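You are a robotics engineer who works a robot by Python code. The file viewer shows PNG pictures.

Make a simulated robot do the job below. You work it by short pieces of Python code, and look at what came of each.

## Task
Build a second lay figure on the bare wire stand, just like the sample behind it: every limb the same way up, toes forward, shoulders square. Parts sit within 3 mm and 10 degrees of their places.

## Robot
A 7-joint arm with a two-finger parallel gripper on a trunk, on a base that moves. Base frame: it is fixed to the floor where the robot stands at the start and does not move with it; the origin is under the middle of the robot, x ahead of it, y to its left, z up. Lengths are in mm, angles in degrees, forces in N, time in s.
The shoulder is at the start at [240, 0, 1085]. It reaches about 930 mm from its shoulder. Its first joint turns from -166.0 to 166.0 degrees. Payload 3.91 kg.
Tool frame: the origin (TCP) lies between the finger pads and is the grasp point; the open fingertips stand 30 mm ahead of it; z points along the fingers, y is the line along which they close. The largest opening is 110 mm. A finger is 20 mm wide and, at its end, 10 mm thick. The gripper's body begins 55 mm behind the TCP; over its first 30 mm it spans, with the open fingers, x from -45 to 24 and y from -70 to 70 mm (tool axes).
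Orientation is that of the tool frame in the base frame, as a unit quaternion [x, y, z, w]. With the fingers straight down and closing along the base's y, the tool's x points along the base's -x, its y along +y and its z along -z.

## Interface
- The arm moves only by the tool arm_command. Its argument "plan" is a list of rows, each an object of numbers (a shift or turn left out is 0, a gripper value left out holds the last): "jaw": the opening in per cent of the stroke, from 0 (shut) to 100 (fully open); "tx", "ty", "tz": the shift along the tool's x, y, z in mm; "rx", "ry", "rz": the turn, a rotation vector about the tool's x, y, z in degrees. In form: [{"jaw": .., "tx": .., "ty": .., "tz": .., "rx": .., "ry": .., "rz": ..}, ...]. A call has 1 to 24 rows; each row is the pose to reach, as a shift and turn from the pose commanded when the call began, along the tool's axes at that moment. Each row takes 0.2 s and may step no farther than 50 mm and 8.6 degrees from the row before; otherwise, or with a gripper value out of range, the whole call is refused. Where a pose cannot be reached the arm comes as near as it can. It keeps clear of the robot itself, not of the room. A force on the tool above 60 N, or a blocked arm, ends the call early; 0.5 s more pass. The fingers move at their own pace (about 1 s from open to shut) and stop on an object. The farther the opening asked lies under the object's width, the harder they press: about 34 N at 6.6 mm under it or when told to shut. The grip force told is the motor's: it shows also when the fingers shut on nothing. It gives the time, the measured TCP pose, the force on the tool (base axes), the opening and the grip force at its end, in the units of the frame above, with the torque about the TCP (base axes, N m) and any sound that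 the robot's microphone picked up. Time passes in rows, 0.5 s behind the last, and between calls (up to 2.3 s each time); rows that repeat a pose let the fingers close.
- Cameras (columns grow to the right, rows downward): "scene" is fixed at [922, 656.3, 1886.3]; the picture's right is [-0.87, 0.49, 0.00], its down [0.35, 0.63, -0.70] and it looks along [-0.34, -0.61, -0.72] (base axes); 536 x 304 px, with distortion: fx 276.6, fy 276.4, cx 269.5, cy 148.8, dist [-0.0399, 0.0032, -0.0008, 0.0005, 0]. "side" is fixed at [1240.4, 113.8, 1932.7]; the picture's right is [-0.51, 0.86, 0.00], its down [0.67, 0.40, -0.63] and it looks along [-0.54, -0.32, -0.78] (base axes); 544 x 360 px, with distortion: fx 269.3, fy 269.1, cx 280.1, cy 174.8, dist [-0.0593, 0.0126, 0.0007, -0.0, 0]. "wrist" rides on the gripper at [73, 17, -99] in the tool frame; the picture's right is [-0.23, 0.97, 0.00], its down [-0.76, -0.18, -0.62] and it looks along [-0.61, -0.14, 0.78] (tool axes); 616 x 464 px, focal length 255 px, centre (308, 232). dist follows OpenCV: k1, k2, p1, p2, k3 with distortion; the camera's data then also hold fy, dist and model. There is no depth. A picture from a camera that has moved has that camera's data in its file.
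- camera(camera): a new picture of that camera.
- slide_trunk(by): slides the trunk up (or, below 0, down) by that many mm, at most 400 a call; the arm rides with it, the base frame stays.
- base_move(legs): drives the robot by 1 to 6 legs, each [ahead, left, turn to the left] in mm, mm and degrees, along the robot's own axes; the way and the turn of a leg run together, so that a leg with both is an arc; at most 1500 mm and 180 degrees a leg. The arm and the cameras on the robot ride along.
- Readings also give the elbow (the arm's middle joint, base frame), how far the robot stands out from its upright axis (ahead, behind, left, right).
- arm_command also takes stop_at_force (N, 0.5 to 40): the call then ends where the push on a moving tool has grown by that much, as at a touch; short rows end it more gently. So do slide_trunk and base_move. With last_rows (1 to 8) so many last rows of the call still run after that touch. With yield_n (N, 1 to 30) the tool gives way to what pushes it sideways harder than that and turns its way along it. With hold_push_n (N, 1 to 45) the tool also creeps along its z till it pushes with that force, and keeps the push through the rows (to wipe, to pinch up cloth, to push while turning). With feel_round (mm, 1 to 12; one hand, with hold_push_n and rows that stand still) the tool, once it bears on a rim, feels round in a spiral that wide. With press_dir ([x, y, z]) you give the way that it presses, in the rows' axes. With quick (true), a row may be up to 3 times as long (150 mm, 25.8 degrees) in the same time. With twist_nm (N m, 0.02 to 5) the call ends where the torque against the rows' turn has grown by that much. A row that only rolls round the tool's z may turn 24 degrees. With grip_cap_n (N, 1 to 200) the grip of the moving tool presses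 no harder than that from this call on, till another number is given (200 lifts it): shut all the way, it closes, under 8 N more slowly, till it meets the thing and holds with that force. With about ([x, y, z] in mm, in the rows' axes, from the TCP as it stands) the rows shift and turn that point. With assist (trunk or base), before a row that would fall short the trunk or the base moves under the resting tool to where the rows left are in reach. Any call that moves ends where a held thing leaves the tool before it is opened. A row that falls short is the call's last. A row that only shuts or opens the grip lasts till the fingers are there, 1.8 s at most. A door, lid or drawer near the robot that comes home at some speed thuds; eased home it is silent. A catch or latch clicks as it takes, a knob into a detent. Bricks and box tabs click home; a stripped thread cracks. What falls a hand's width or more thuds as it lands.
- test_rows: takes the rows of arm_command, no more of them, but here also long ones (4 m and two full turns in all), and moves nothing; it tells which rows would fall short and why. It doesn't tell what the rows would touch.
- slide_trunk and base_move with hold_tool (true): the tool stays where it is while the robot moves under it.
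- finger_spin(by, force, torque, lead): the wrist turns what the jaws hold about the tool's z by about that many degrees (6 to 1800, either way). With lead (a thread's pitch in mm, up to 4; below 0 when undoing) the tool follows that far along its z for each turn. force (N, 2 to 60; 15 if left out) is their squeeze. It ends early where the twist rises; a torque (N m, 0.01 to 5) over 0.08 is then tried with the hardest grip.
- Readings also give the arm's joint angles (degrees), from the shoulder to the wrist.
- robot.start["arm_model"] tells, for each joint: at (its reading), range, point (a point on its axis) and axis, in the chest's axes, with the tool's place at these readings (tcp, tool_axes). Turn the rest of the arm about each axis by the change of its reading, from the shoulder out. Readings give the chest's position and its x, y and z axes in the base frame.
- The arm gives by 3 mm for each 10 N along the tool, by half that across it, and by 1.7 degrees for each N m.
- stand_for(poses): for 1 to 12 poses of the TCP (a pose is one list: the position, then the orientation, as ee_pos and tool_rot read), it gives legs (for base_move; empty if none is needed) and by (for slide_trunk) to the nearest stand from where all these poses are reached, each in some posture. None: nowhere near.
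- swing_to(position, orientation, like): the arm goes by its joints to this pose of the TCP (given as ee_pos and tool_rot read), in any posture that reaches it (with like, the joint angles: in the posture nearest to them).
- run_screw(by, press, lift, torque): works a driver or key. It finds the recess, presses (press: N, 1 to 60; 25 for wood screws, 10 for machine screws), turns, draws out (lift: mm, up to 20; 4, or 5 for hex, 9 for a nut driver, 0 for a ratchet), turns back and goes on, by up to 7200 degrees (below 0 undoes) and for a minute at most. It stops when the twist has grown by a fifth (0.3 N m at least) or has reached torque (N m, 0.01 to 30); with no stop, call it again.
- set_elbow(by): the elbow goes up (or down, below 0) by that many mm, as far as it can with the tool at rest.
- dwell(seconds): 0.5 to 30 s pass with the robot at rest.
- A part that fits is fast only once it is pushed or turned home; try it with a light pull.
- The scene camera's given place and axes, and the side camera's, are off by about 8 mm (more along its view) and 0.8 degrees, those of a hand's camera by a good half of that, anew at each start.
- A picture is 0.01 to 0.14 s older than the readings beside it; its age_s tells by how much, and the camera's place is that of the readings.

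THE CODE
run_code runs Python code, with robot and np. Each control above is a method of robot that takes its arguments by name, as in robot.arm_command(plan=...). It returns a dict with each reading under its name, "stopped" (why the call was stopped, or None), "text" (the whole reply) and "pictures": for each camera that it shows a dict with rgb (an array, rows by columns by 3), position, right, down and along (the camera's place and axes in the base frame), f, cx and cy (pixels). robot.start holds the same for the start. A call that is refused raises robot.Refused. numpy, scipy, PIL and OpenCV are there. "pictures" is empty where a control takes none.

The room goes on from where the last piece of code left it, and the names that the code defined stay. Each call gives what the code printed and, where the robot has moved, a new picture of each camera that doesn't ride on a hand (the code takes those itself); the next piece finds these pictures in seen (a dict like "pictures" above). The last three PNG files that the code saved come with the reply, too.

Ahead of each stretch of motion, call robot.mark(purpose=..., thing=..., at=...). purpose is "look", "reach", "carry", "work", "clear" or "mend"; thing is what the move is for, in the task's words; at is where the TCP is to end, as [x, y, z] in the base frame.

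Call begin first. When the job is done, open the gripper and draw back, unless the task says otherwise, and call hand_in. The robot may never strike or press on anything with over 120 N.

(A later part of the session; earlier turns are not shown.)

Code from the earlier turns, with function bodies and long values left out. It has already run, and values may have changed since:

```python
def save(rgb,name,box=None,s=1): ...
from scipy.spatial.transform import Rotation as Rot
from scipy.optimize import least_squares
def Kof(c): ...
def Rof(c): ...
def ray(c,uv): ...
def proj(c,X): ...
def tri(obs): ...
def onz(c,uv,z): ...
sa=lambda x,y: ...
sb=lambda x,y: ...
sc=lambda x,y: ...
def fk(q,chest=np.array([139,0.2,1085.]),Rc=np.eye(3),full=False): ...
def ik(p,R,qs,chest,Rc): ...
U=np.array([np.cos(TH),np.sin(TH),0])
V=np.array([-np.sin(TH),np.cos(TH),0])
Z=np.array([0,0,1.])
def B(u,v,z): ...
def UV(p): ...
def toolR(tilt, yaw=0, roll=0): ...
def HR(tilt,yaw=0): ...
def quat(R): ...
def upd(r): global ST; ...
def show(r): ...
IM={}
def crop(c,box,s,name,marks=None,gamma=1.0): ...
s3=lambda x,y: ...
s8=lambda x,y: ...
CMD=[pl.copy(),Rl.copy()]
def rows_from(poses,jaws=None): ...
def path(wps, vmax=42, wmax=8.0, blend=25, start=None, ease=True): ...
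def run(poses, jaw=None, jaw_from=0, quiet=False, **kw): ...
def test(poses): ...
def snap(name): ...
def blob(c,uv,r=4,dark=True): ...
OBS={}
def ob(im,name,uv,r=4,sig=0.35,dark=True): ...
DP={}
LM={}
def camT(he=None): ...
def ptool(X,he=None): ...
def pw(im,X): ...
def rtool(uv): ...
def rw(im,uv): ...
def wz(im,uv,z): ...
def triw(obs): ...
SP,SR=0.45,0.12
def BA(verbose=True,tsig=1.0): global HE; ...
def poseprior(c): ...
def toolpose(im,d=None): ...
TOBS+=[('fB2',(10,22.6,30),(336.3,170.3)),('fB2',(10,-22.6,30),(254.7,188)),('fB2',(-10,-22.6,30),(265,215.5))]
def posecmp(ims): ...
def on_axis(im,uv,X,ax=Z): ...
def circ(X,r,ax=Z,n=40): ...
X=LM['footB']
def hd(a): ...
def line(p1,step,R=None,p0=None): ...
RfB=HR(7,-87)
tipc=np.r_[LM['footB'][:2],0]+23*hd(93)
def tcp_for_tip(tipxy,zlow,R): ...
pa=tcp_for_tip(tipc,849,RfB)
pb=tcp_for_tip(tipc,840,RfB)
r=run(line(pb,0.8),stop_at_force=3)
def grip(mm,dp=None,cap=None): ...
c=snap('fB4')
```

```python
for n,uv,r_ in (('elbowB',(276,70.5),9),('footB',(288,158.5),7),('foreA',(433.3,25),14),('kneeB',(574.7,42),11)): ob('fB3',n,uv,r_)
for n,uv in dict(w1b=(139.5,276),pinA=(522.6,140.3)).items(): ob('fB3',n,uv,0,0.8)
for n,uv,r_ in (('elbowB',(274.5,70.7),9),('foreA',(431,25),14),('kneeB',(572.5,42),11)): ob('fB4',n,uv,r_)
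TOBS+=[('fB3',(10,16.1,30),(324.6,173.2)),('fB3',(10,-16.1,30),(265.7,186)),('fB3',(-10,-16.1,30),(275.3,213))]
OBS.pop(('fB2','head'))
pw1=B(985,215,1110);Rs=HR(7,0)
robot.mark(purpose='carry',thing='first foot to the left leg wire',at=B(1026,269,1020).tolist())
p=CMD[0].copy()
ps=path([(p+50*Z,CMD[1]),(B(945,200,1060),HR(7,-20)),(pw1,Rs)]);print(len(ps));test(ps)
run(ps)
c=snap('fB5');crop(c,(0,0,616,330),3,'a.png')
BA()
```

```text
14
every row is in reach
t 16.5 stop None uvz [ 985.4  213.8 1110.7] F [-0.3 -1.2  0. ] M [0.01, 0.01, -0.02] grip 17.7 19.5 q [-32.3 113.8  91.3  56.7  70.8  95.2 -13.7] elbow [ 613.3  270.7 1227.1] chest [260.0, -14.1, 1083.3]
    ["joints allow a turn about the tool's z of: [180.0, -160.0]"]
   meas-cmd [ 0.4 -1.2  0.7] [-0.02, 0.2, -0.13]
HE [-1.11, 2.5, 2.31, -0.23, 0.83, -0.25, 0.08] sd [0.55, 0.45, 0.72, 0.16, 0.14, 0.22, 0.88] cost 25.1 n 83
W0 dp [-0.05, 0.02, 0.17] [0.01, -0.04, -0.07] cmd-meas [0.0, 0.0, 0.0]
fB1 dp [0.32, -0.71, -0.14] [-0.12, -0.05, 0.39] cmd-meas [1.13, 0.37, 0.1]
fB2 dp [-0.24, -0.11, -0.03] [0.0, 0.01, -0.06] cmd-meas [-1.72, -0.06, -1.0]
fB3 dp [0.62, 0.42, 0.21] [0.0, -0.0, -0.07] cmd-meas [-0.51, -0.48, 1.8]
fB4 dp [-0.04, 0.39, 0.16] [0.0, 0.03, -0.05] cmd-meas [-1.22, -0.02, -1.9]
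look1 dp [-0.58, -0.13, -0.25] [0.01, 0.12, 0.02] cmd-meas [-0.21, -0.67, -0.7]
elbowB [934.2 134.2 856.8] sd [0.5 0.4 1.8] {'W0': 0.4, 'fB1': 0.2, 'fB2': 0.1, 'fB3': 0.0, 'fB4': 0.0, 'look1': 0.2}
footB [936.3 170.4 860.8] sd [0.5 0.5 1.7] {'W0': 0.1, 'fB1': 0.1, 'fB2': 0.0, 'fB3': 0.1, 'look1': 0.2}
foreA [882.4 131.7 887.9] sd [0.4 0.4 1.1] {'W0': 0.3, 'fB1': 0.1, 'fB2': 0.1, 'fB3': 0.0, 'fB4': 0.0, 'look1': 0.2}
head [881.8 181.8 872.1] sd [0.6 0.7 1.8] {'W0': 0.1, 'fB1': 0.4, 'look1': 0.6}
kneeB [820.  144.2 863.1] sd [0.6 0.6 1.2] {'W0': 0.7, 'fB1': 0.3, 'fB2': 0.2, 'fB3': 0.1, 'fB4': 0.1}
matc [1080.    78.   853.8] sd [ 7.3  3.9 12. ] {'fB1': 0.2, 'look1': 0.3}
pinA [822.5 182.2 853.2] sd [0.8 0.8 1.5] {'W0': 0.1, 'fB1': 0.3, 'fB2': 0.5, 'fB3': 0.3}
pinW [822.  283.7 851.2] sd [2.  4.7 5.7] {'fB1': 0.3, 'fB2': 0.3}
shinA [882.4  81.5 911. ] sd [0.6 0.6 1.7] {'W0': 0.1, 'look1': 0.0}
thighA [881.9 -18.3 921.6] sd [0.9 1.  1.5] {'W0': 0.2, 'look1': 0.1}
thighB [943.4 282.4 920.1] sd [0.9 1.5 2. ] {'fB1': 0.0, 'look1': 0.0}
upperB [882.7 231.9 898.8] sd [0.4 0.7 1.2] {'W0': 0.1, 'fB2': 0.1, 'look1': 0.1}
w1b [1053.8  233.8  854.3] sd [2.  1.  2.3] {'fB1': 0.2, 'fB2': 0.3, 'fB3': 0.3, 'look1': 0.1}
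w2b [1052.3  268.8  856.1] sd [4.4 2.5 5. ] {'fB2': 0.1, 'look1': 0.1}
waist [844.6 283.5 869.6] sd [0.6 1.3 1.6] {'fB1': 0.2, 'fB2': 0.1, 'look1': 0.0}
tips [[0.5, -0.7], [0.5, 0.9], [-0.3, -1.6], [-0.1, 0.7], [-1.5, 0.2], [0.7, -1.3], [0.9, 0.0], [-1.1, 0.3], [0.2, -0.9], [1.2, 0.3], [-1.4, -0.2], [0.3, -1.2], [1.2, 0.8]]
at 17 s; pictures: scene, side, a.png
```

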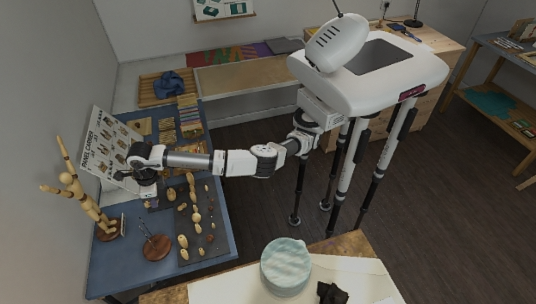

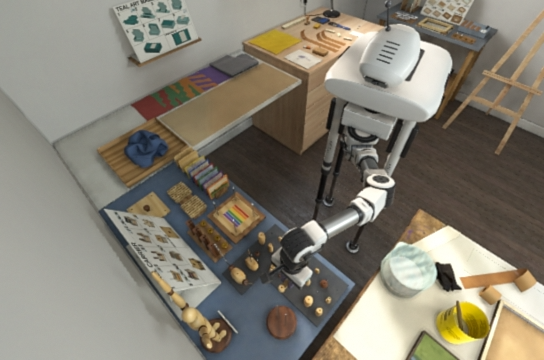

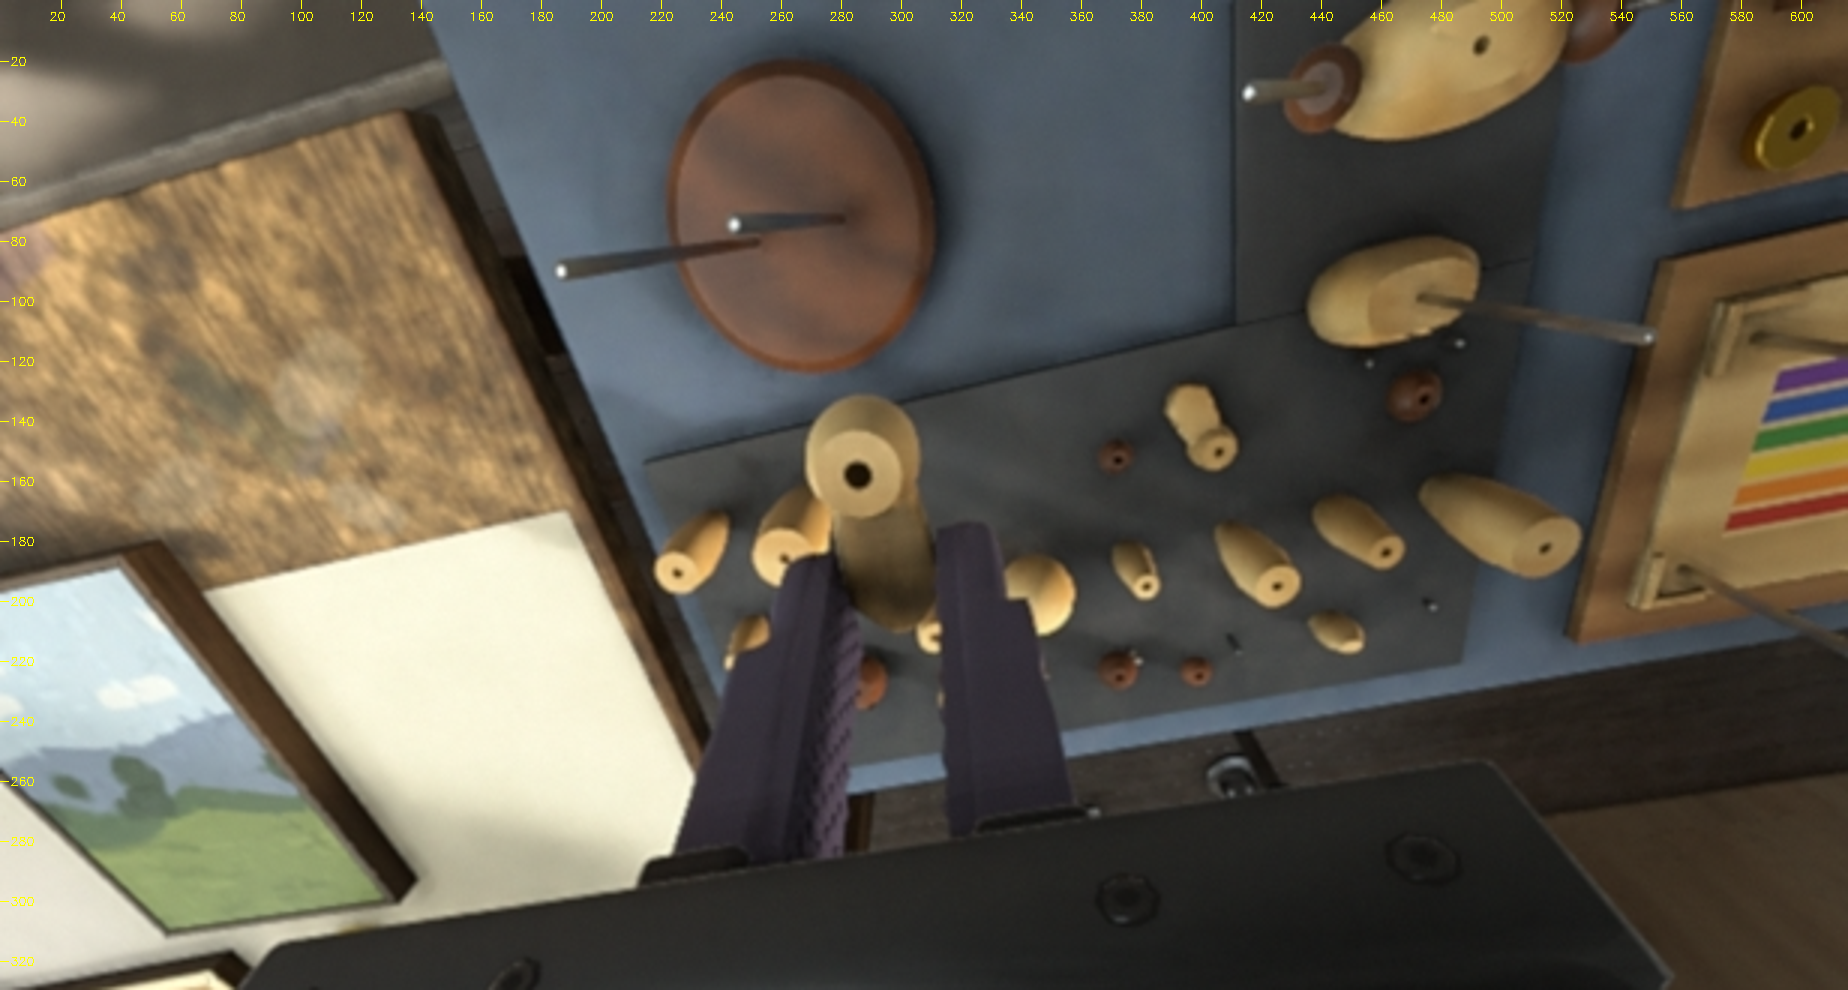

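```python
for n,uv in dict(elbowB=(372,152.5),footA=(405.5,150),foreA=(381.5,194.5),shinA=(425,194.5),upperA=(461.3,183.3),thighA=(514.5,182),kneeA=(474,132),thighB=(261,186),shinB=(225.3,190.3),kneeB=(372.5,224.5),elbowA=(399,225),chest=(493,14.5)).items(): ob('fB5',n,uv,3 if n in('foreA','kneeB','elbowA','elbowB','thighB') else 4, 0.7 if n in('kneeB','elbowA','thighB') else 0.35)
for n,uv in dict(w1b=(280.5,72),w2b=(252,80),pelvw=(473,98.5),pelvtip=(549,111.6),w1t=(244,74),w2t=(186.3,89.5),armLt=(416,30.2),pinP1=(456,120.5),pinP2=(486,113.6),pin0=(477.3,101.3+100)).items(): ob('fB5',n,uv,0,0.7)
for n,uv in dict(pelvw=(432.7,127),pelvtip=(495,33.5),pinP1=(425.4,161),pinP2=(459.6,154)).items(): ob('look1',n,uv,0,0.8)
ob('W0','elbowA',s8(632,247),0,0.6);ob('W0','pin0',s8(219,276),0,0.6)
OBS.pop(('fB1','matc'))
BA()
for n in('w1','w2'): print(n,on_axis('fB5',OBS[('fB5',n+'t')][0],LM[n+'b']))
crop(IM['fB5'],(170,50,310,110),10,'a.png',gamma=0.8)
crop(IM['fB5'],(400,0,570,130),8,'b.png',gamma=0.8)
```

```text
far fB5 thighB (261, 186) [269.7 188.1]
far fB5 kneeB (372.5, 224.5) [372.3 217.6]
far fB5 elbowA (399, 225) [398.5 219.5]
HE [-0.71, 2.75, 2.54, -0.41, 0.77, -0.14, 0.16] sd [0.52, 0.41, 0.65, 0.13, 0.13, 0.19, 0.81] cost 67.7 n 109
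W0 dp [-0.16, 0.11, -0.04] [0.03, 0.06, 0.01] cmd-meas [0.0, 0.0, 0.0]
fB1 dp [0.0, -0.78, -0.31] [-0.16, -0.08, 0.52] cmd-meas [1.13, 0.37, 0.1]
fB2 dp [-0.25, -0.2, -0.04] [0.01, 0.03, -0.05] cmd-meas [-1.72, -0.06, -1.0]
fB3 dp [0.58, 0.48, 0.33] [0.0, -0.01, -0.05] cmd-meas [-0.51, -0.48, 1.8]
fB4 dp [-0.09, 0.44, 0.25] [-0.0, 0.03, -0.03] cmd-meas [-1.22, -0.02, -1.9]
fB5 dp [0.05, 0.23, 0.44] [-0.0, 0.05, -0.07] cmd-meas [-0.37, 1.18, -0.7]
look1 dp [-0.12, -0.28, -0.8] [0.02, 0.1, -0.02] cmd-meas [-0.21, -0.67, -0.7]
chest [1051.5   26.5  913.1] sd [0.8 0.8 1.1] {'fB5': 0.1, 'look1': 0.1}
elbowA [814.6 101.7 851.8] sd [1.3 1.1 1.9] {'W0': 0.6, 'fB5': 0.6}
elbowB [933.8 134.2 858.3] sd [0.4 0.3 1.3] {'W0': 0.4, 'fB1': 0.1, 'fB2': 0.2, 'fB3': 0.0, 'fB4': 0.1, 'fB5': 0.1, 'look1': 0.2}
footA [928.4  90.  861.4] sd [0.6 0.5 1.5] {'fB5': 0.0, 'look1': 0.0}
footB [936.  170.2 861.7] sd [0.4 0.4 1.7] {'W0': 0.1, 'fB1': 0.2, 'fB2': 0.0, 'fB3': 0.2, 'look1': 0.1}
foreA [882.4 131.7 888.4] sd [0.4 0.4 1. ] {'W0': 0.3, 'fB1': 0.2, 'fB2': 0.1, 'fB3': 0.0, 'fB4': 0.0, 'fB5': 0.1, 'look1': 0.1}
head [881.8 181.7 872.9] sd [0.6 0.7 1.7] {'W0': 0.1, 'fB1': 0.4, 'look1': 0.7}
kneeA [932.8   3.8 862.9] sd [0.8 0.9 1.6] {'fB5': 0.0, 'look1': 0.0}
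kneeB [820.1 144.4 863.3] sd [0.6 0.5 1.1] {'W0': 0.8, 'fB1': 0.2, 'fB2': 0.2, 'fB3': 0.1, 'fB4': 0.1, 'fB5': 7.7}
pelvtip [978.5  19.8 993.2] sd [0.8 0.8 1. ] {'fB5': 0.1, 'look1': 0.1}
pelvw [978.2  19.1 880.3] sd [0.9 1.1 2.1] {'fB5': 0.0, 'look1': 0.1}
pin0 [822.8 -17.7 852.9] sd [1.4 1.2 1.9] {'W0': 0.3, 'fB5': 0.2}
pinA [822.6 182.2 853.6] sd [0.8 0.7 1.5] {'W0': 0.1, 'fB1': 0.3, 'fB2': 0.5, 'fB3': 0.2}
pinP1 [951.5  24.8 856.5] sd [1.  1.2 2.5] {'fB5': 0.1, 'look1': 0.1}
pinP2 [951.7 -11.7 856.1] sd [1.  1.4 2.5] {'fB5': 0.1, 'look1': 0.1}
pinW [822.  283.7 851.4] sd [1.9 4.7 5.6] {'fB1': 0.2, 'fB2': 0.2}
shinA [882.4  81.7 911.6] sd [0.5 0.5 1.1] {'W0': 0.1, 'fB5': 0.1, 'look1': 0.1}
shinB [943.1 330.4 912.3] sd [0.7 1.  1.2] {'fB5': 0.2, 'look1': 0.1}
thighA [881.8 -18.  921.4] sd [0.8 0.8 1.1] {'W0': 0.0, 'fB5': 0.1, 'look1': 0.1}
thighB [941.6 276.4 927.6] sd [0.8 1.3 1.7] {'fB1': 0.9, 'fB5': 5.6, 'look1': 0.8}
upperA [882.1  32.  899.3] sd [0.9 0.7 1.3] {'W0': 0.1, 'fB5': 0.0}
upperB [882.9 231.5 899.4] sd [0.4 0.7 1.1] {'W0': 0.2, 'fB2': 0.1, 'look1': 0.2}
w1b [1052.5  232.7  855.8] sd [1.  0.7 1.2] {'fB1': 0.4, 'fB2': 0.2, 'fB3': 0.4, 'fB5': 0.6, 'look1': 0.2}
w2b [1052.1  268.2  856.3] sd [1.  0.9 1.5] {'fB2': 0.2, 'fB5': 0.2, 'look1': 0.3}
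waist [844.9 282.9 870.6] sd [0.6 1.2 1.5] {'fB1': 0.2, 'fB2': 0.1, 'look1': 0.1}
tips [[0.3, -0.8], [0.4, 0.8], [-0.4, -1.3], [-0.1, 0.9], [-1.6, 0.2], [0.5, -1.1], [0.9, 0.1], [-1.2, 0.3], [0.0, -0.7], [1.1, 0.4], [-1.5, -0.1], [0.2, -1.0], [1.1, 0.9]]
w1 (array([1077.9,    3.2, 1045.8]), np.float64(0.13282453239084377))
w2 (array([1085.1,   37.9, 1046.2]), np.float64(0.5722108502624449))
at 17 s; pictures: a.png, b.png
```

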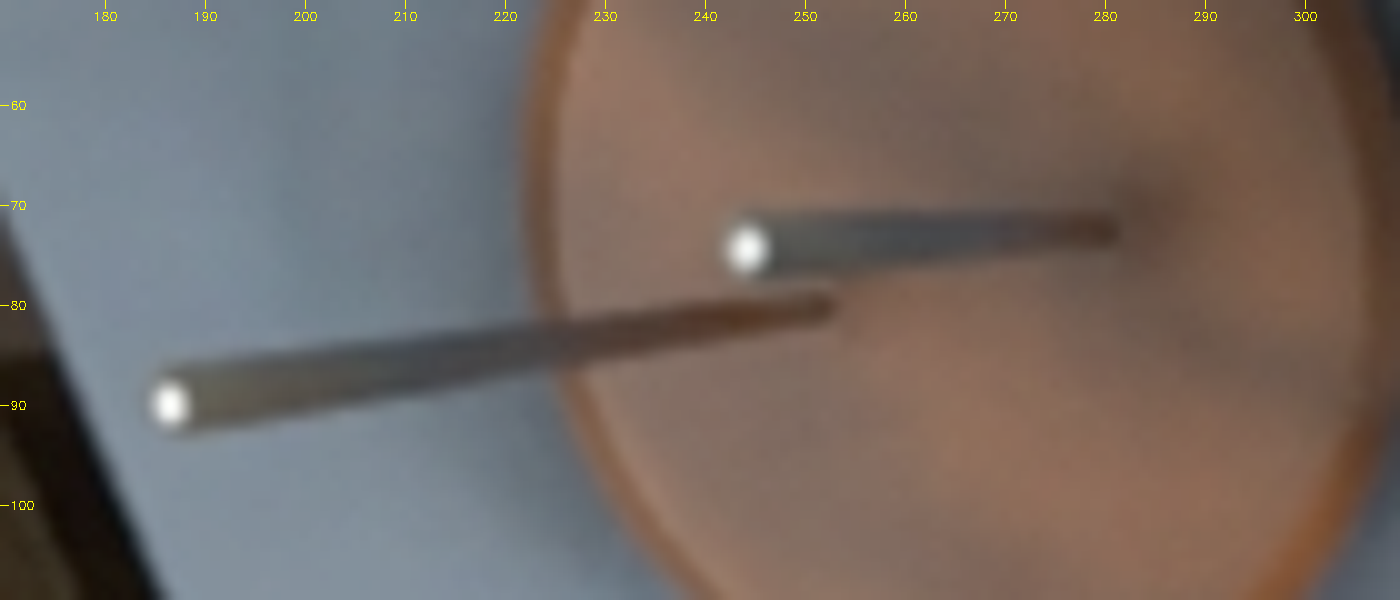

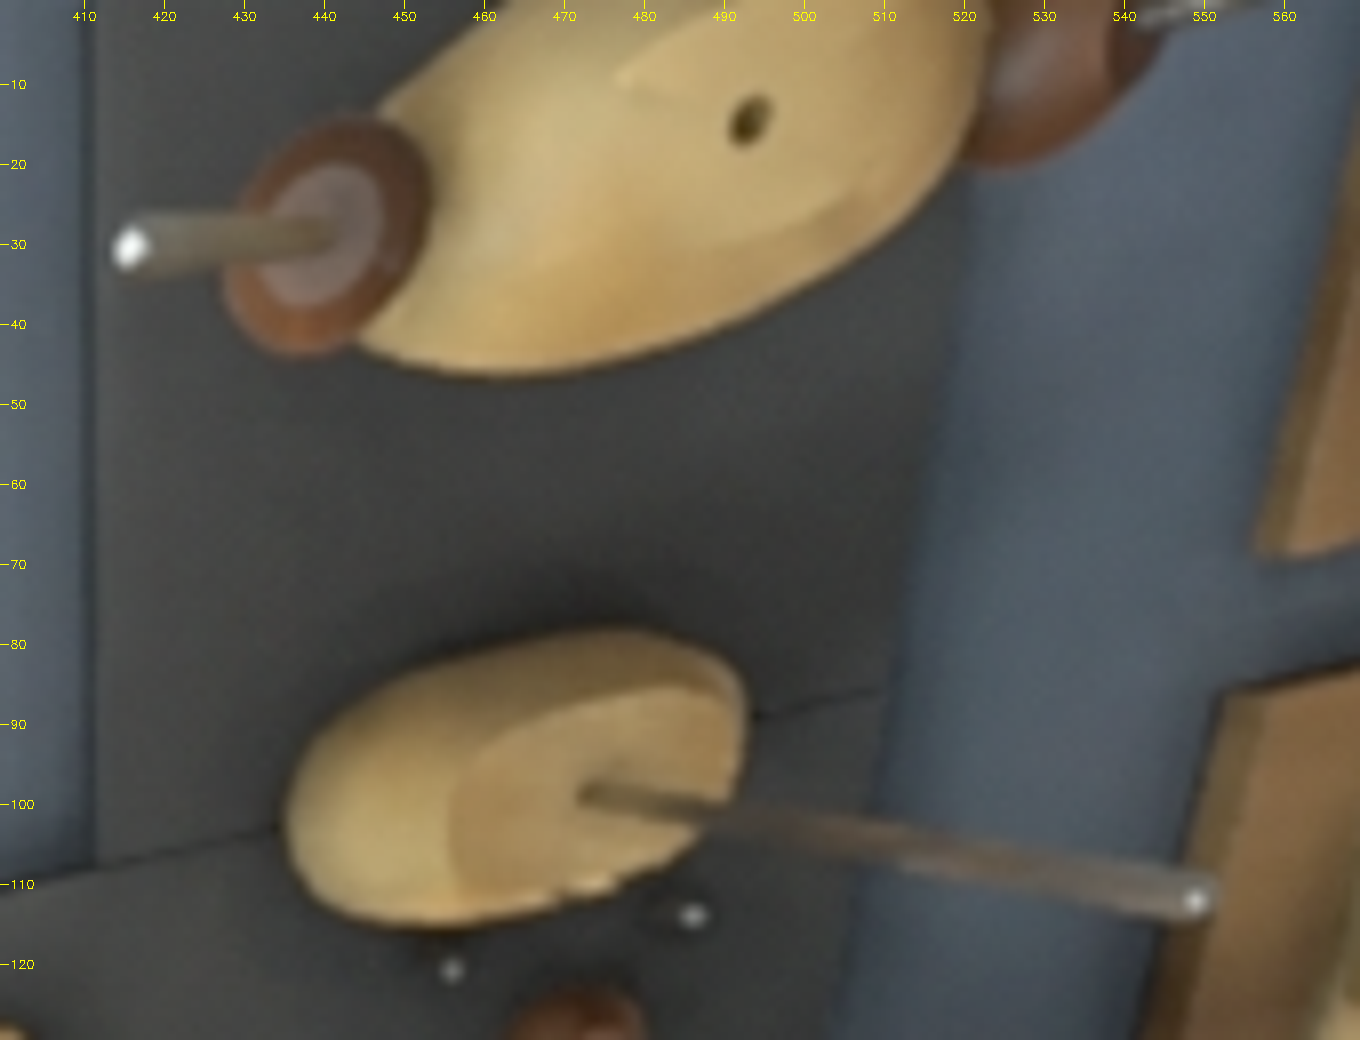

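```python
ob('fB5','thighB',(261,186),0,1.0);ob('fB5','kneeB',(372.3,224.6),0,1.0);OBS.pop(('fB5','elbowA'))
OBS[('fB5','w1t')]=(blob(IM['fB5'],(244,74),4,False),0.5);OBS[('fB5','w2t')]=(blob(IM['fB5'],(186.3,89.8),4,False),0.5)
BA(False)
b4=blob(IM['fB4'],(285.3,157.5),7);b5=blob(IM['fB5'],(285.3,157.5),7);print(b4,b5)
def to_tool(im,X): p,R=toolpose(im);return (X-p)@R
top_t=to_tool('fB4',wz('fB4',b5,LM['footB'][2]));ax_t=toolpose('fB4')[1].T@Z
FOOTH=LM['footB'][2]-846
bot_t=top_t-ax_t*FOOTH;print(top_t,bot_t,ax_t*100)
tip2=on_axis('fB5',OBS[('fB5','w2t')][0],LM['w2b'])[0]
pt=tip2+10*Z-12*U-Rs@bot_t;print(UV(pt))
run(path([(pt,Rs)],vmax=25))
c=snap('fB6');crop(c,(0,0,616,330),3,'a.png');crop(c,(250,60,390,190),8,'b.png',gamma=0.8)
```

```text
HE [-0.86, 2.6, 2.46, -0.34, 0.8, -0.15, 0.26] sd [0.52, 0.4, 0.65, 0.13, 0.13, 0.19, 0.81] cost 29.1 n 108
[285.4 158.1] [285.6 158.1]
[25.6 -0.  22.1] [23.8 -0.1 37.3] [ 12.1   0.3 -99.3]
[1012.   268.2 1090.2]
t 17.7 stop None uvz [1010.7  270.5 1090.7] F [ 0.5 -0.2 -0.3] M [-0.04, -0.02, 0.0] grip 17.7 19.8 q [-27.5 110.3  94.   41.1  73.7  95.8  -2.3] elbow [ 635.5  249.6 1206.4] chest [259.9, -14.0, 1083.4]
    ["joints allow a turn about the tool's z of: [170.0, -170.0]"]
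   meas-cmd [-1.4  2.3  0.5] [-0.02, 0.2, -0.13]
at 18 s; pictures: scene, side, a.png, b.png
```

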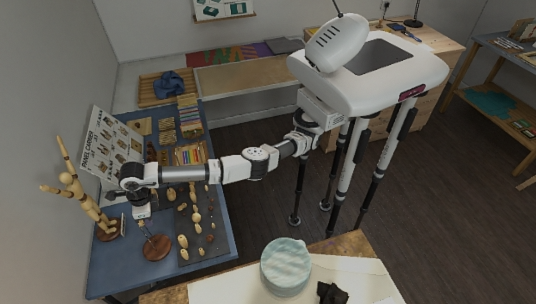

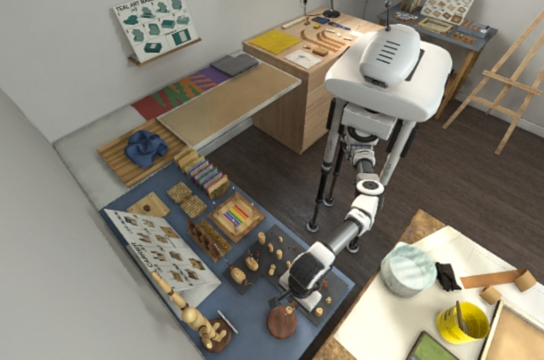

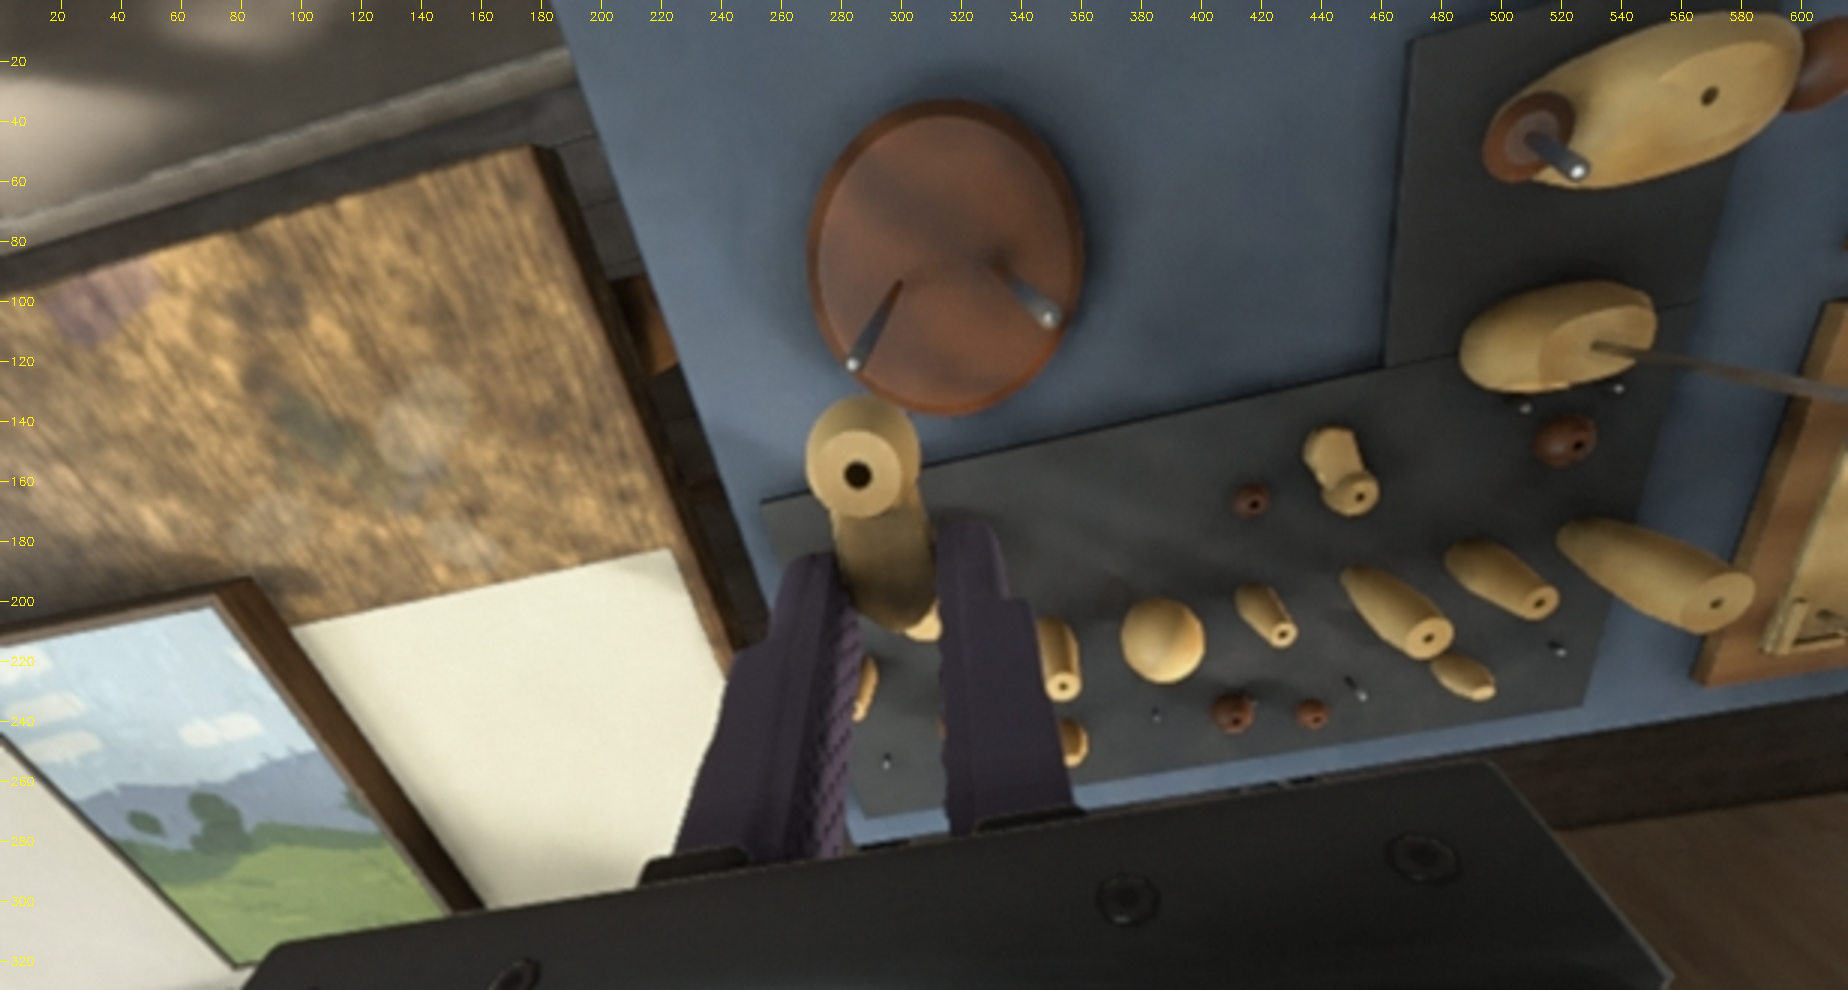

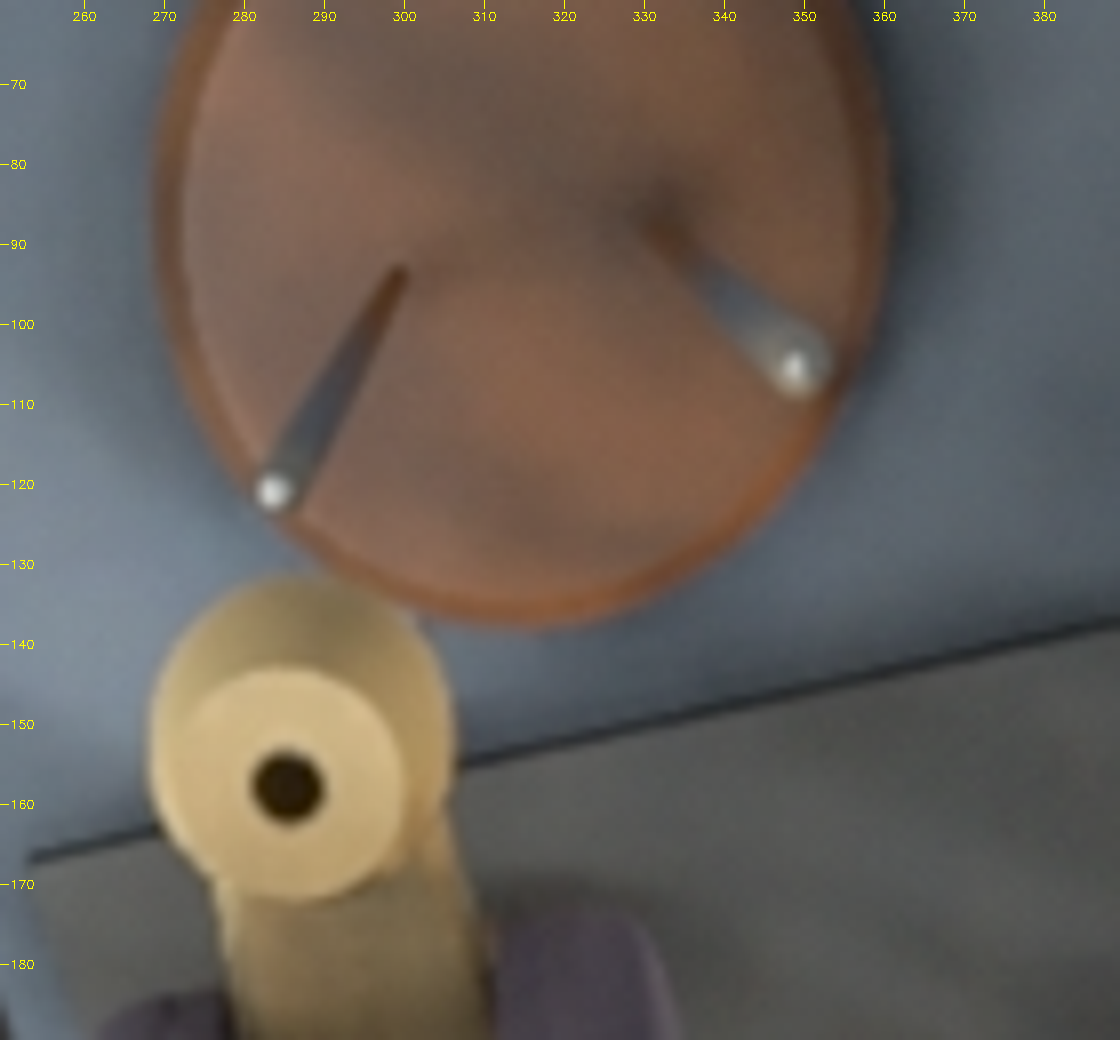

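```python
BORE={'elbowB':2.2,'footA':2.2,'foreA':2.2,'foreB':2.2,'shinA':2.2,'shinB':2.2,'upperA':2.2,'upperB':2.2,'thighA':2.2,'thighB':2.2,'kneeA':2.2,'kneeB':2.2,'chest':2.2,'waist':2.2,'elbowA':2.2}
def auto(im,names,maxd=4.0):
    c=IM[im];p,R=toolpose(im);cp,cR,f=camT();got={}
    for n in names:
        if n not in LM: continue
        depth=(((LM[n]-p)@R-cp)@cR)[2]
        if depth<30: continue
        uv=pw(im,LM[n])
        if not(6<uv[0]<610 and 6<uv[1]<458): continue
        r_=max(2.6,4.2*f/depth)
        b=blob(c,uv,r_);d=np.linalg.norm(b-uv)
        if d<maxd*max(1,r_/5): OBS[(im,n)]=(b,0.35 if r_>3 else 0.5);got[n]=(b-uv).round(1).tolist()
        else: got[n]='no'
    print(im,got)
auto('fB6',['elbowB','footA','foreA','shinA','upperA','upperB','thighA','kneeA','chest'])
for n,uv in dict(w1t=(348.8,105.3),w2t=(283.5,121),armLt=(525.2,56.5)).items(): ob('fB6',n,uv,4,0.5,False)
for n,uv in dict(w2b=(299.3,93.8),pelvw=(531.5,115),pinP1=(508,135.3),pinP2=(539,129),elbowA=(438,238.6),head=(386.8,213)).items(): ob('fB6',n,uv,0,0.8)
BA();posecmp(IM)
top_t=to_tool('fB4',wz('fB4',b5,LM['footB'][2]));ax_t=toolpose('fB4')[1].T@Z
bot_t=top_t-ax_t*(LM['footB'][2]-847)
p,R=toolpose('fB6');print('tip - bottom',UV(LM['w2t']-(p+R@bot_t)),UV(R@ax_t*100))
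```

```text
fB6 {'elbowB': [-0.6, 0.0], 'footA': [-0.8, -0.1], 'foreA': [-0.7, -0.2], 'shinA': [-1.0, -0.0], 'upperA': [-0.8, 0.1], 'upperB': [-0.5, -0.0], 'thighA': [-1.3, 0.2], 'kneeA': [-0.8, 0.1], 'chest': [-1.0, 0.0]}
HE [-0.86, 2.46, 2.53, -0.35, 0.85, -0.17, 0.07] sd [0.5, 0.38, 0.61, 0.12, 0.12, 0.17, 0.73] cost 31.5 n 140
W0 dp [-0.17, 0.02, 0.03] [0.0, 0.04, -0.05] cmd-meas [0.0, 0.0, 0.0]
fB1 dp [0.27, -0.85, -0.33] [-0.14, -0.05, 0.42] cmd-meas [1.13, 0.37, 0.1]
fB2 dp [-0.23, -0.19, -0.05] [0.0, 0.02, -0.07] cmd-meas [-1.72, -0.06, -1.0]
fB3 dp [0.58, 0.44, 0.28] [0.0, -0.01, -0.07] cmd-meas [-0.51, -0.48, 1.8]
fB4 dp [-0.08, 0.41, 0.21] [0.0, 0.04, -0.05] cmd-meas [-1.22, -0.02, -1.9]
fB5 dp [-0.18, 0.41, 0.41] [0.01, -0.0, -0.06] cmd-meas [-0.37, 1.18, -0.7]
fB6 dp [0.11, -0.27, 0.04] [-0.01, 0.07, 0.04] cmd-meas [1.35, -2.29, -0.47]
look1 dp [-0.29, -0.11, -0.64] [0.03, 0.08, 0.03] cmd-meas [-0.21, -0.67, -0.7]
armLt [1052.2  128.5 1015.6] sd [0.6 1.  1.9] {'fB5': 0.1, 'fB6': 0.1}
chest [1051.9   26.6  913.1] sd [0.7 0.7 0.9] {'fB5': 0.2, 'fB6': 0.1, 'look1': 0.1}
elbowA [809.9 101.9 857.5] sd [1.3 1.  1.7] {'W0': 0.1, 'fB6': 0.1}
elbowB [933.9 134.2 858.1] sd [0.4 0.3 1. ] {'W0': 0.5, 'fB1': 0.1, 'fB2': 0.2, 'fB3': 0.0, 'fB4': 0.0, 'fB5': 0.1, 'fB6': 0.1, 'look1': 0.1}
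footA [928.6  90.  860.9] sd [0.6 0.5 1.2] {'fB5': 0.1, 'fB6': 0.1, 'look1': 0.1}
footB [936.2 170.3 861.2] sd [0.4 0.4 1.6] {'W0': 0.1, 'fB1': 0.1, 'fB2': 0.0, 'fB3': 0.1, 'look1': 0.2}
foreA [882.4 131.7 888.1] sd [0.4 0.4 0.9] {'W0': 0.3, 'fB1': 0.1, 'fB2': 0.1, 'fB3': 0.0, 'fB4': 0.0, 'fB5': 0.2, 'fB6': 0.1, 'look1': 0.2}
head [881.8 181.7 872.7] sd [0.6 0.6 1.4] {'W0': 0.2, 'fB1': 0.3, 'fB6': 0.2, 'look1': 0.7}
kneeA [933.    3.7 862.7] sd [0.8 0.7 1.2] {'fB5': 0.0, 'fB6': 0.0, 'look1': 0.0}
kneeB [820.1 144.3 863.2] sd [0.6 0.5 1. ] {'W0': 0.8, 'fB1': 0.3, 'fB2': 0.2, 'fB3': 0.1, 'fB4': 0.1, 'fB5': 0.9}
pelvtip [978.7  19.9 993.3] sd [0.8 0.8 1. ] {'fB5': 0.2, 'look1': 0.1}
pelvw [978.4  19.2 880.8] sd [0.8 1.  1.7] {'fB5': 0.3, 'fB6': 0.3, 'look1': 0.1}
pin0 [823.  -18.  852.4] sd [1.3 1.2 1.8] {'W0': 0.4, 'fB5': 0.3}
pinA [822.6 182.2 853.4] sd [0.8 0.7 1.4] {'W0': 0.1, 'fB1': 0.3, 'fB2': 0.5, 'fB3': 0.3}
pinP1 [951.9  24.6 856.6] sd [0.9 1.1 2. ] {'fB5': 0.3, 'fB6': 0.5, 'look1': 0.2}
pinP2 [952.  -11.7 856.3] sd [1.  1.2 2. ] {'fB5': 0.2, 'fB6': 0.2, 'look1': 0.1}
pinW [822.1 283.7 851.5] sd [1.9 4.7 5.6] {'fB1': 0.3, 'fB2': 0.3}
shinA [882.4  81.7 911.1] sd [0.5 0.5 0.9] {'W0': 0.0, 'fB5': 0.1, 'fB6': 0.1, 'look1': 0.1}
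shinB [942.9 330.6 912.2] sd [0.6 0.9 1.1] {'fB5': 0.0, 'look1': 0.0}
thighA [881.9 -18.1 921.1] sd [0.8 0.7 1. ] {'W0': 0.1, 'fB5': 0.1, 'fB6': 0.2, 'look1': 0.2}
thighB [943.1 281.3 921.5] sd [0.6 1.  1.4] {'fB1': 0.1, 'fB5': 0.5, 'look1': 0.1}
upperA [882.3  31.8 899. ] sd [0.8 0.7 1.1] {'W0': 0.0, 'fB5': 0.0, 'fB6': 0.0}
upperB [882.8 231.7 899.1] sd [0.4 0.5 0.8] {'W0': 0.2, 'fB2': 0.1, 'fB6': 0.0, 'look1': 0.2}
w1b [1052.7  232.9  855.5] sd [0.9 0.7 1.2] {'fB1': 0.3, 'fB2': 0.2, 'fB3': 0.4, 'fB5': 0.5, 'look1': 0.3}
w1t [1052.2  233.8 1042.7] sd [0.4 0.5 1.6] {'fB5': 0.2, 'fB6': 0.2}
w2b [1052.6  268.8  855.5] sd [0.8 0.7 1.3] {'fB2': 0.2, 'fB5': 0.4, 'fB6': 0.4, 'look1': 0.3}
w2t [1052.4  270.1 1042.5] sd [0.4 0.7 1.7] {'fB5': 0.0, 'fB6': 0.0}
waist [844.8 283.2 870.2] sd [0.5 1.1 1.4] {'fB1': 0.1, 'fB2': 0.1, 'look1': 0.1}
tips [[0.5, -0.8], [0.5, 0.8], [-0.4, -1.5], [-0.1, 0.8], [-1.5, 0.1], [0.6, -1.2], [0.9, 0.1], [-1.1, 0.2], [0.1, -0.8], [1.2, 0.3], [-1.4, -0.2], [0.3, -1.1], [1.2, 0.9]]
look1 true-cmd [-0.08, 0.3, 0.05] true-meas [-0.28, -0.37, -0.65] true-cam [-0.32, -0.28, -1.29]
fB1 true-cmd [-0.33, -0.71, -0.09] true-meas [0.8, -0.33, 0.01] true-cam [0.69, -1.39, -0.8]
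W0 true-cmd [-0.54, 0.11, -0.16] true-meas [-0.54, 0.11, -0.16] true-cam [0.65, -0.07, 0.45]
fB2 true-cmd [0.96, -0.02, 0.31] true-meas [-0.76, -0.08, -0.69] true-cam [-0.93, -0.43, 0.22]
fB3 true-cmd [1.05, 0.77, -0.51] true-meas [0.55, 0.29, 1.28] true-cam [0.05, 0.27, 0.06]
fB4 true-cmd [0.28, 0.77, 1.19] true-meas [-0.94, 0.75, -0.71] true-cam [0.44, -0.26, 0.15]
fB5 true-cmd [0.23, 0.1, 0.58] true-meas [-0.14, 1.28, -0.12] true-cam [-0.65, -0.24, 0.76]
fB6 true-cmd [-0.2, 1.4, 0.66] true-meas [1.15, -0.9, 0.18] true-cam [-0.5, -1.21, -0.77]
tip - bottom [ 12.5   0.5 -15.2] [  0.3  -0.2 100. ]
at 18 s; pictures: none, as the robot has not moved
```

```python
def locate(im,verbose=True):
    ns=[n for (i,n) in OBS if i==im and n in LM]
    X=np.array([LM[n] for n in ns]);uv=np.array([OBS[(im,n)][0] for n in ns]);sg=np.array([OBS[(im,n)][1] for n in ns])[:,None]
    def f(d):
        p,R=toolpose(im,d);return np.r_[((ptool((X-p)@R)-uv)/sg).ravel(),d/np.array([.7]*3+[SR]*3)]
    r=least_squares(f,np.zeros(6),loss='soft_l1',f_scale=1.5);DP[im]=r.x
    p,R=toolpose(im)
    if verbose: print(im,'true-cmd',UV(p-IM[im]['cp']).round(2).tolist(),'rot',Rot.from_matrix(R@IM[im]['cR'].T).as_rotvec(degrees=True).round(2).tolist(),{n:round(float(np.linalg.norm(pw(im,LM[n])-OBS[(im,n)][0])),1) for n in ns})
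    return p,R
def autob(im,names):
    for n in names:
        uv=pw(im,LM[n])
        if 5<uv[0]<610 and 5<uv[1]<300: ob(im,n,uv,4,0.5,False)
run(path([(CMD[0]+B(12.5,0.5,-5),Rs),(CMD[0]+B(12.5,0.5,-11),Rs)],vmax=15,blend=4))
c=snap('fB7');auto('fB7',['elbowB','footA','foreA','shinA','upperA','upperB','thighA','kneeA','chest']);autob('fB7',['w1t','armLt'])
p,R=locate('fB7');print('tip - bottom',UV(LM['w2t']-(p+R@bot_t)))
crop(c,(250,80,390,210),8,'b.png',gamma=0.8,marks=[pw('fB7',LM['w2t']),pw('fB7',LM['w1t']),ptool(bot_t)])
```

```text
t 18.6 stop None uvz [1024.5  270.8 1080.2] F [-1.  -0.9  0.3] M [0.01, 0.01, 0.04] grip 17.7 19.5 q [-23.8 108.9  95.2  34.9  74.8  95.7   0.5] elbow [ 652.9  232.6 1196.3] chest [259.9, -14.0, 1083.4]
    ["joints allow a turn about the tool's z of: [170.0, -170.0]"]
   meas-cmd [0.  2.1 1. ] [-0.02, 0.2, -0.13]
fB7 {'elbowB': [0.0, 0.3], 'footA': [-0.3, 0.3], 'foreA': [-0.3, -0.1], 'shinA': [-0.5, 0.1], 'upperA': [-0.6, 0.4], 'upperB': [0.2, -0.1], 'thighA': [-1.2, 0.5], 'kneeA': [-0.5, 0.6], 'chest': [-0.8, 1.0]}
fB7 true-cmd [0.97, 1.28, 1.15] rot [0.03, 0.24, -0.06] {'elbowB': 0.2, 'footA': 0.0, 'foreA': 0.2, 'shinA': 0.1, 'upperA': 0.1, 'upperB': 0.3, 'thighA': 0.3, 'kneeA': 0.1, 'chest': 0.1, 'w1t': 0.2, 'armLt': 0.2}
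tip - bottom [-1.1  0.1 -4.6]
at 19 s; pictures: scene, side, b.png
```

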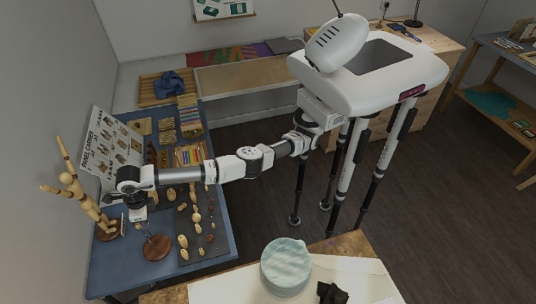

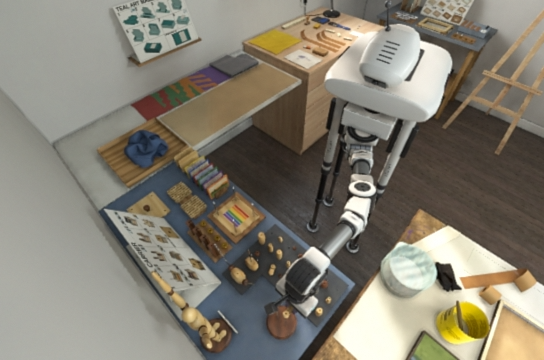

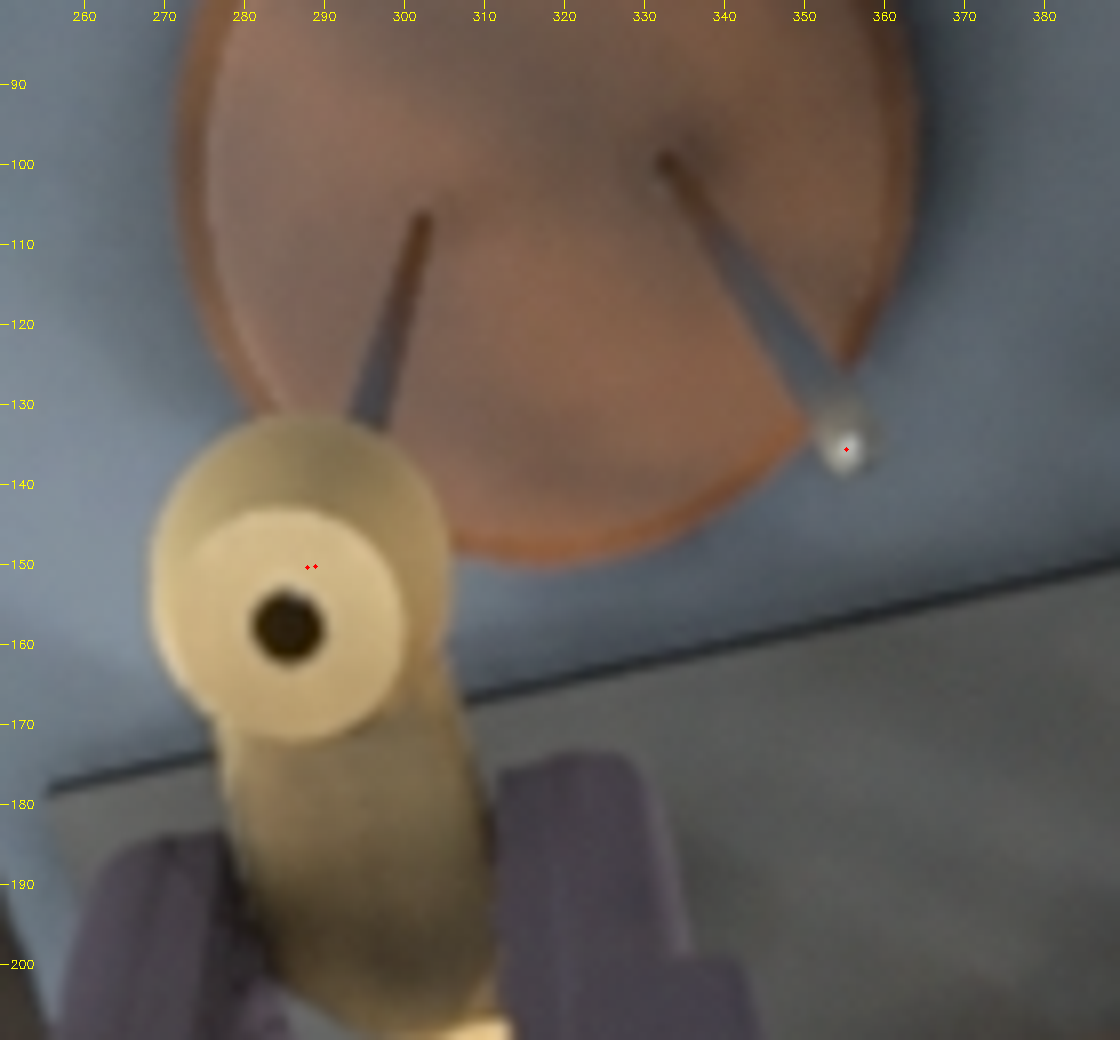

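```python
def down(dz,corr=np.zeros(3),steps=(1.5,),ax=Z,force=3,slow=10,fast=4,**kw):
    p0=CMD[0]+corr;ds=[];d=0
    while d<dz-1e-6:
        d=min(dz,d+(steps[0] if d<slow else fast));ds.append(d)
    ps=[(p0-ax*d,CMD[1]) for d in ds]
    keepR=CMD[1].copy();start=CMD[0].copy()
    r=run(ps,stop_at_force=force,**kw)
    if r['stopped']:
        CMD[1]=keepR;CMD[0]=p0-ax*((p0-np.array(r['ee_pos']))@ax)
    return r
r=down(28,corr=B(-1.0,0.1,0))
c=snap('fB8');crop(c,(230,80,400,230),7,'b.png',gamma=0.8)
```

```text
t 20.5 stop stopped in row 7: the force on the tool changed by as much as was asked; the commanded pose now lies on the row's line, as far along as the tool got uvz [1023.6  268.3 1072.5] F [-0.1 -0.1  0.4] M [0.0, 0.03, -0.02] grip 17.7 19.9 q [-25.1 108.4  95.1  37.8  74.7  94.7  -0.9] elbow [ 646.8  244.2 1192.3] chest [260.0, -14.1, 1083.3]
    ["joints allow a turn about the tool's z of: [170.0, -170.0]", "stopped in row 7: the force on the tool changed by as much as was asked; the commanded pose now lies on the row's line, as far along as the tool got"]
   meas-cmd [0. 0. 0.] [0.0, 0.0, 0.0]
at 21 s; pictures: scene, side, b.png
```

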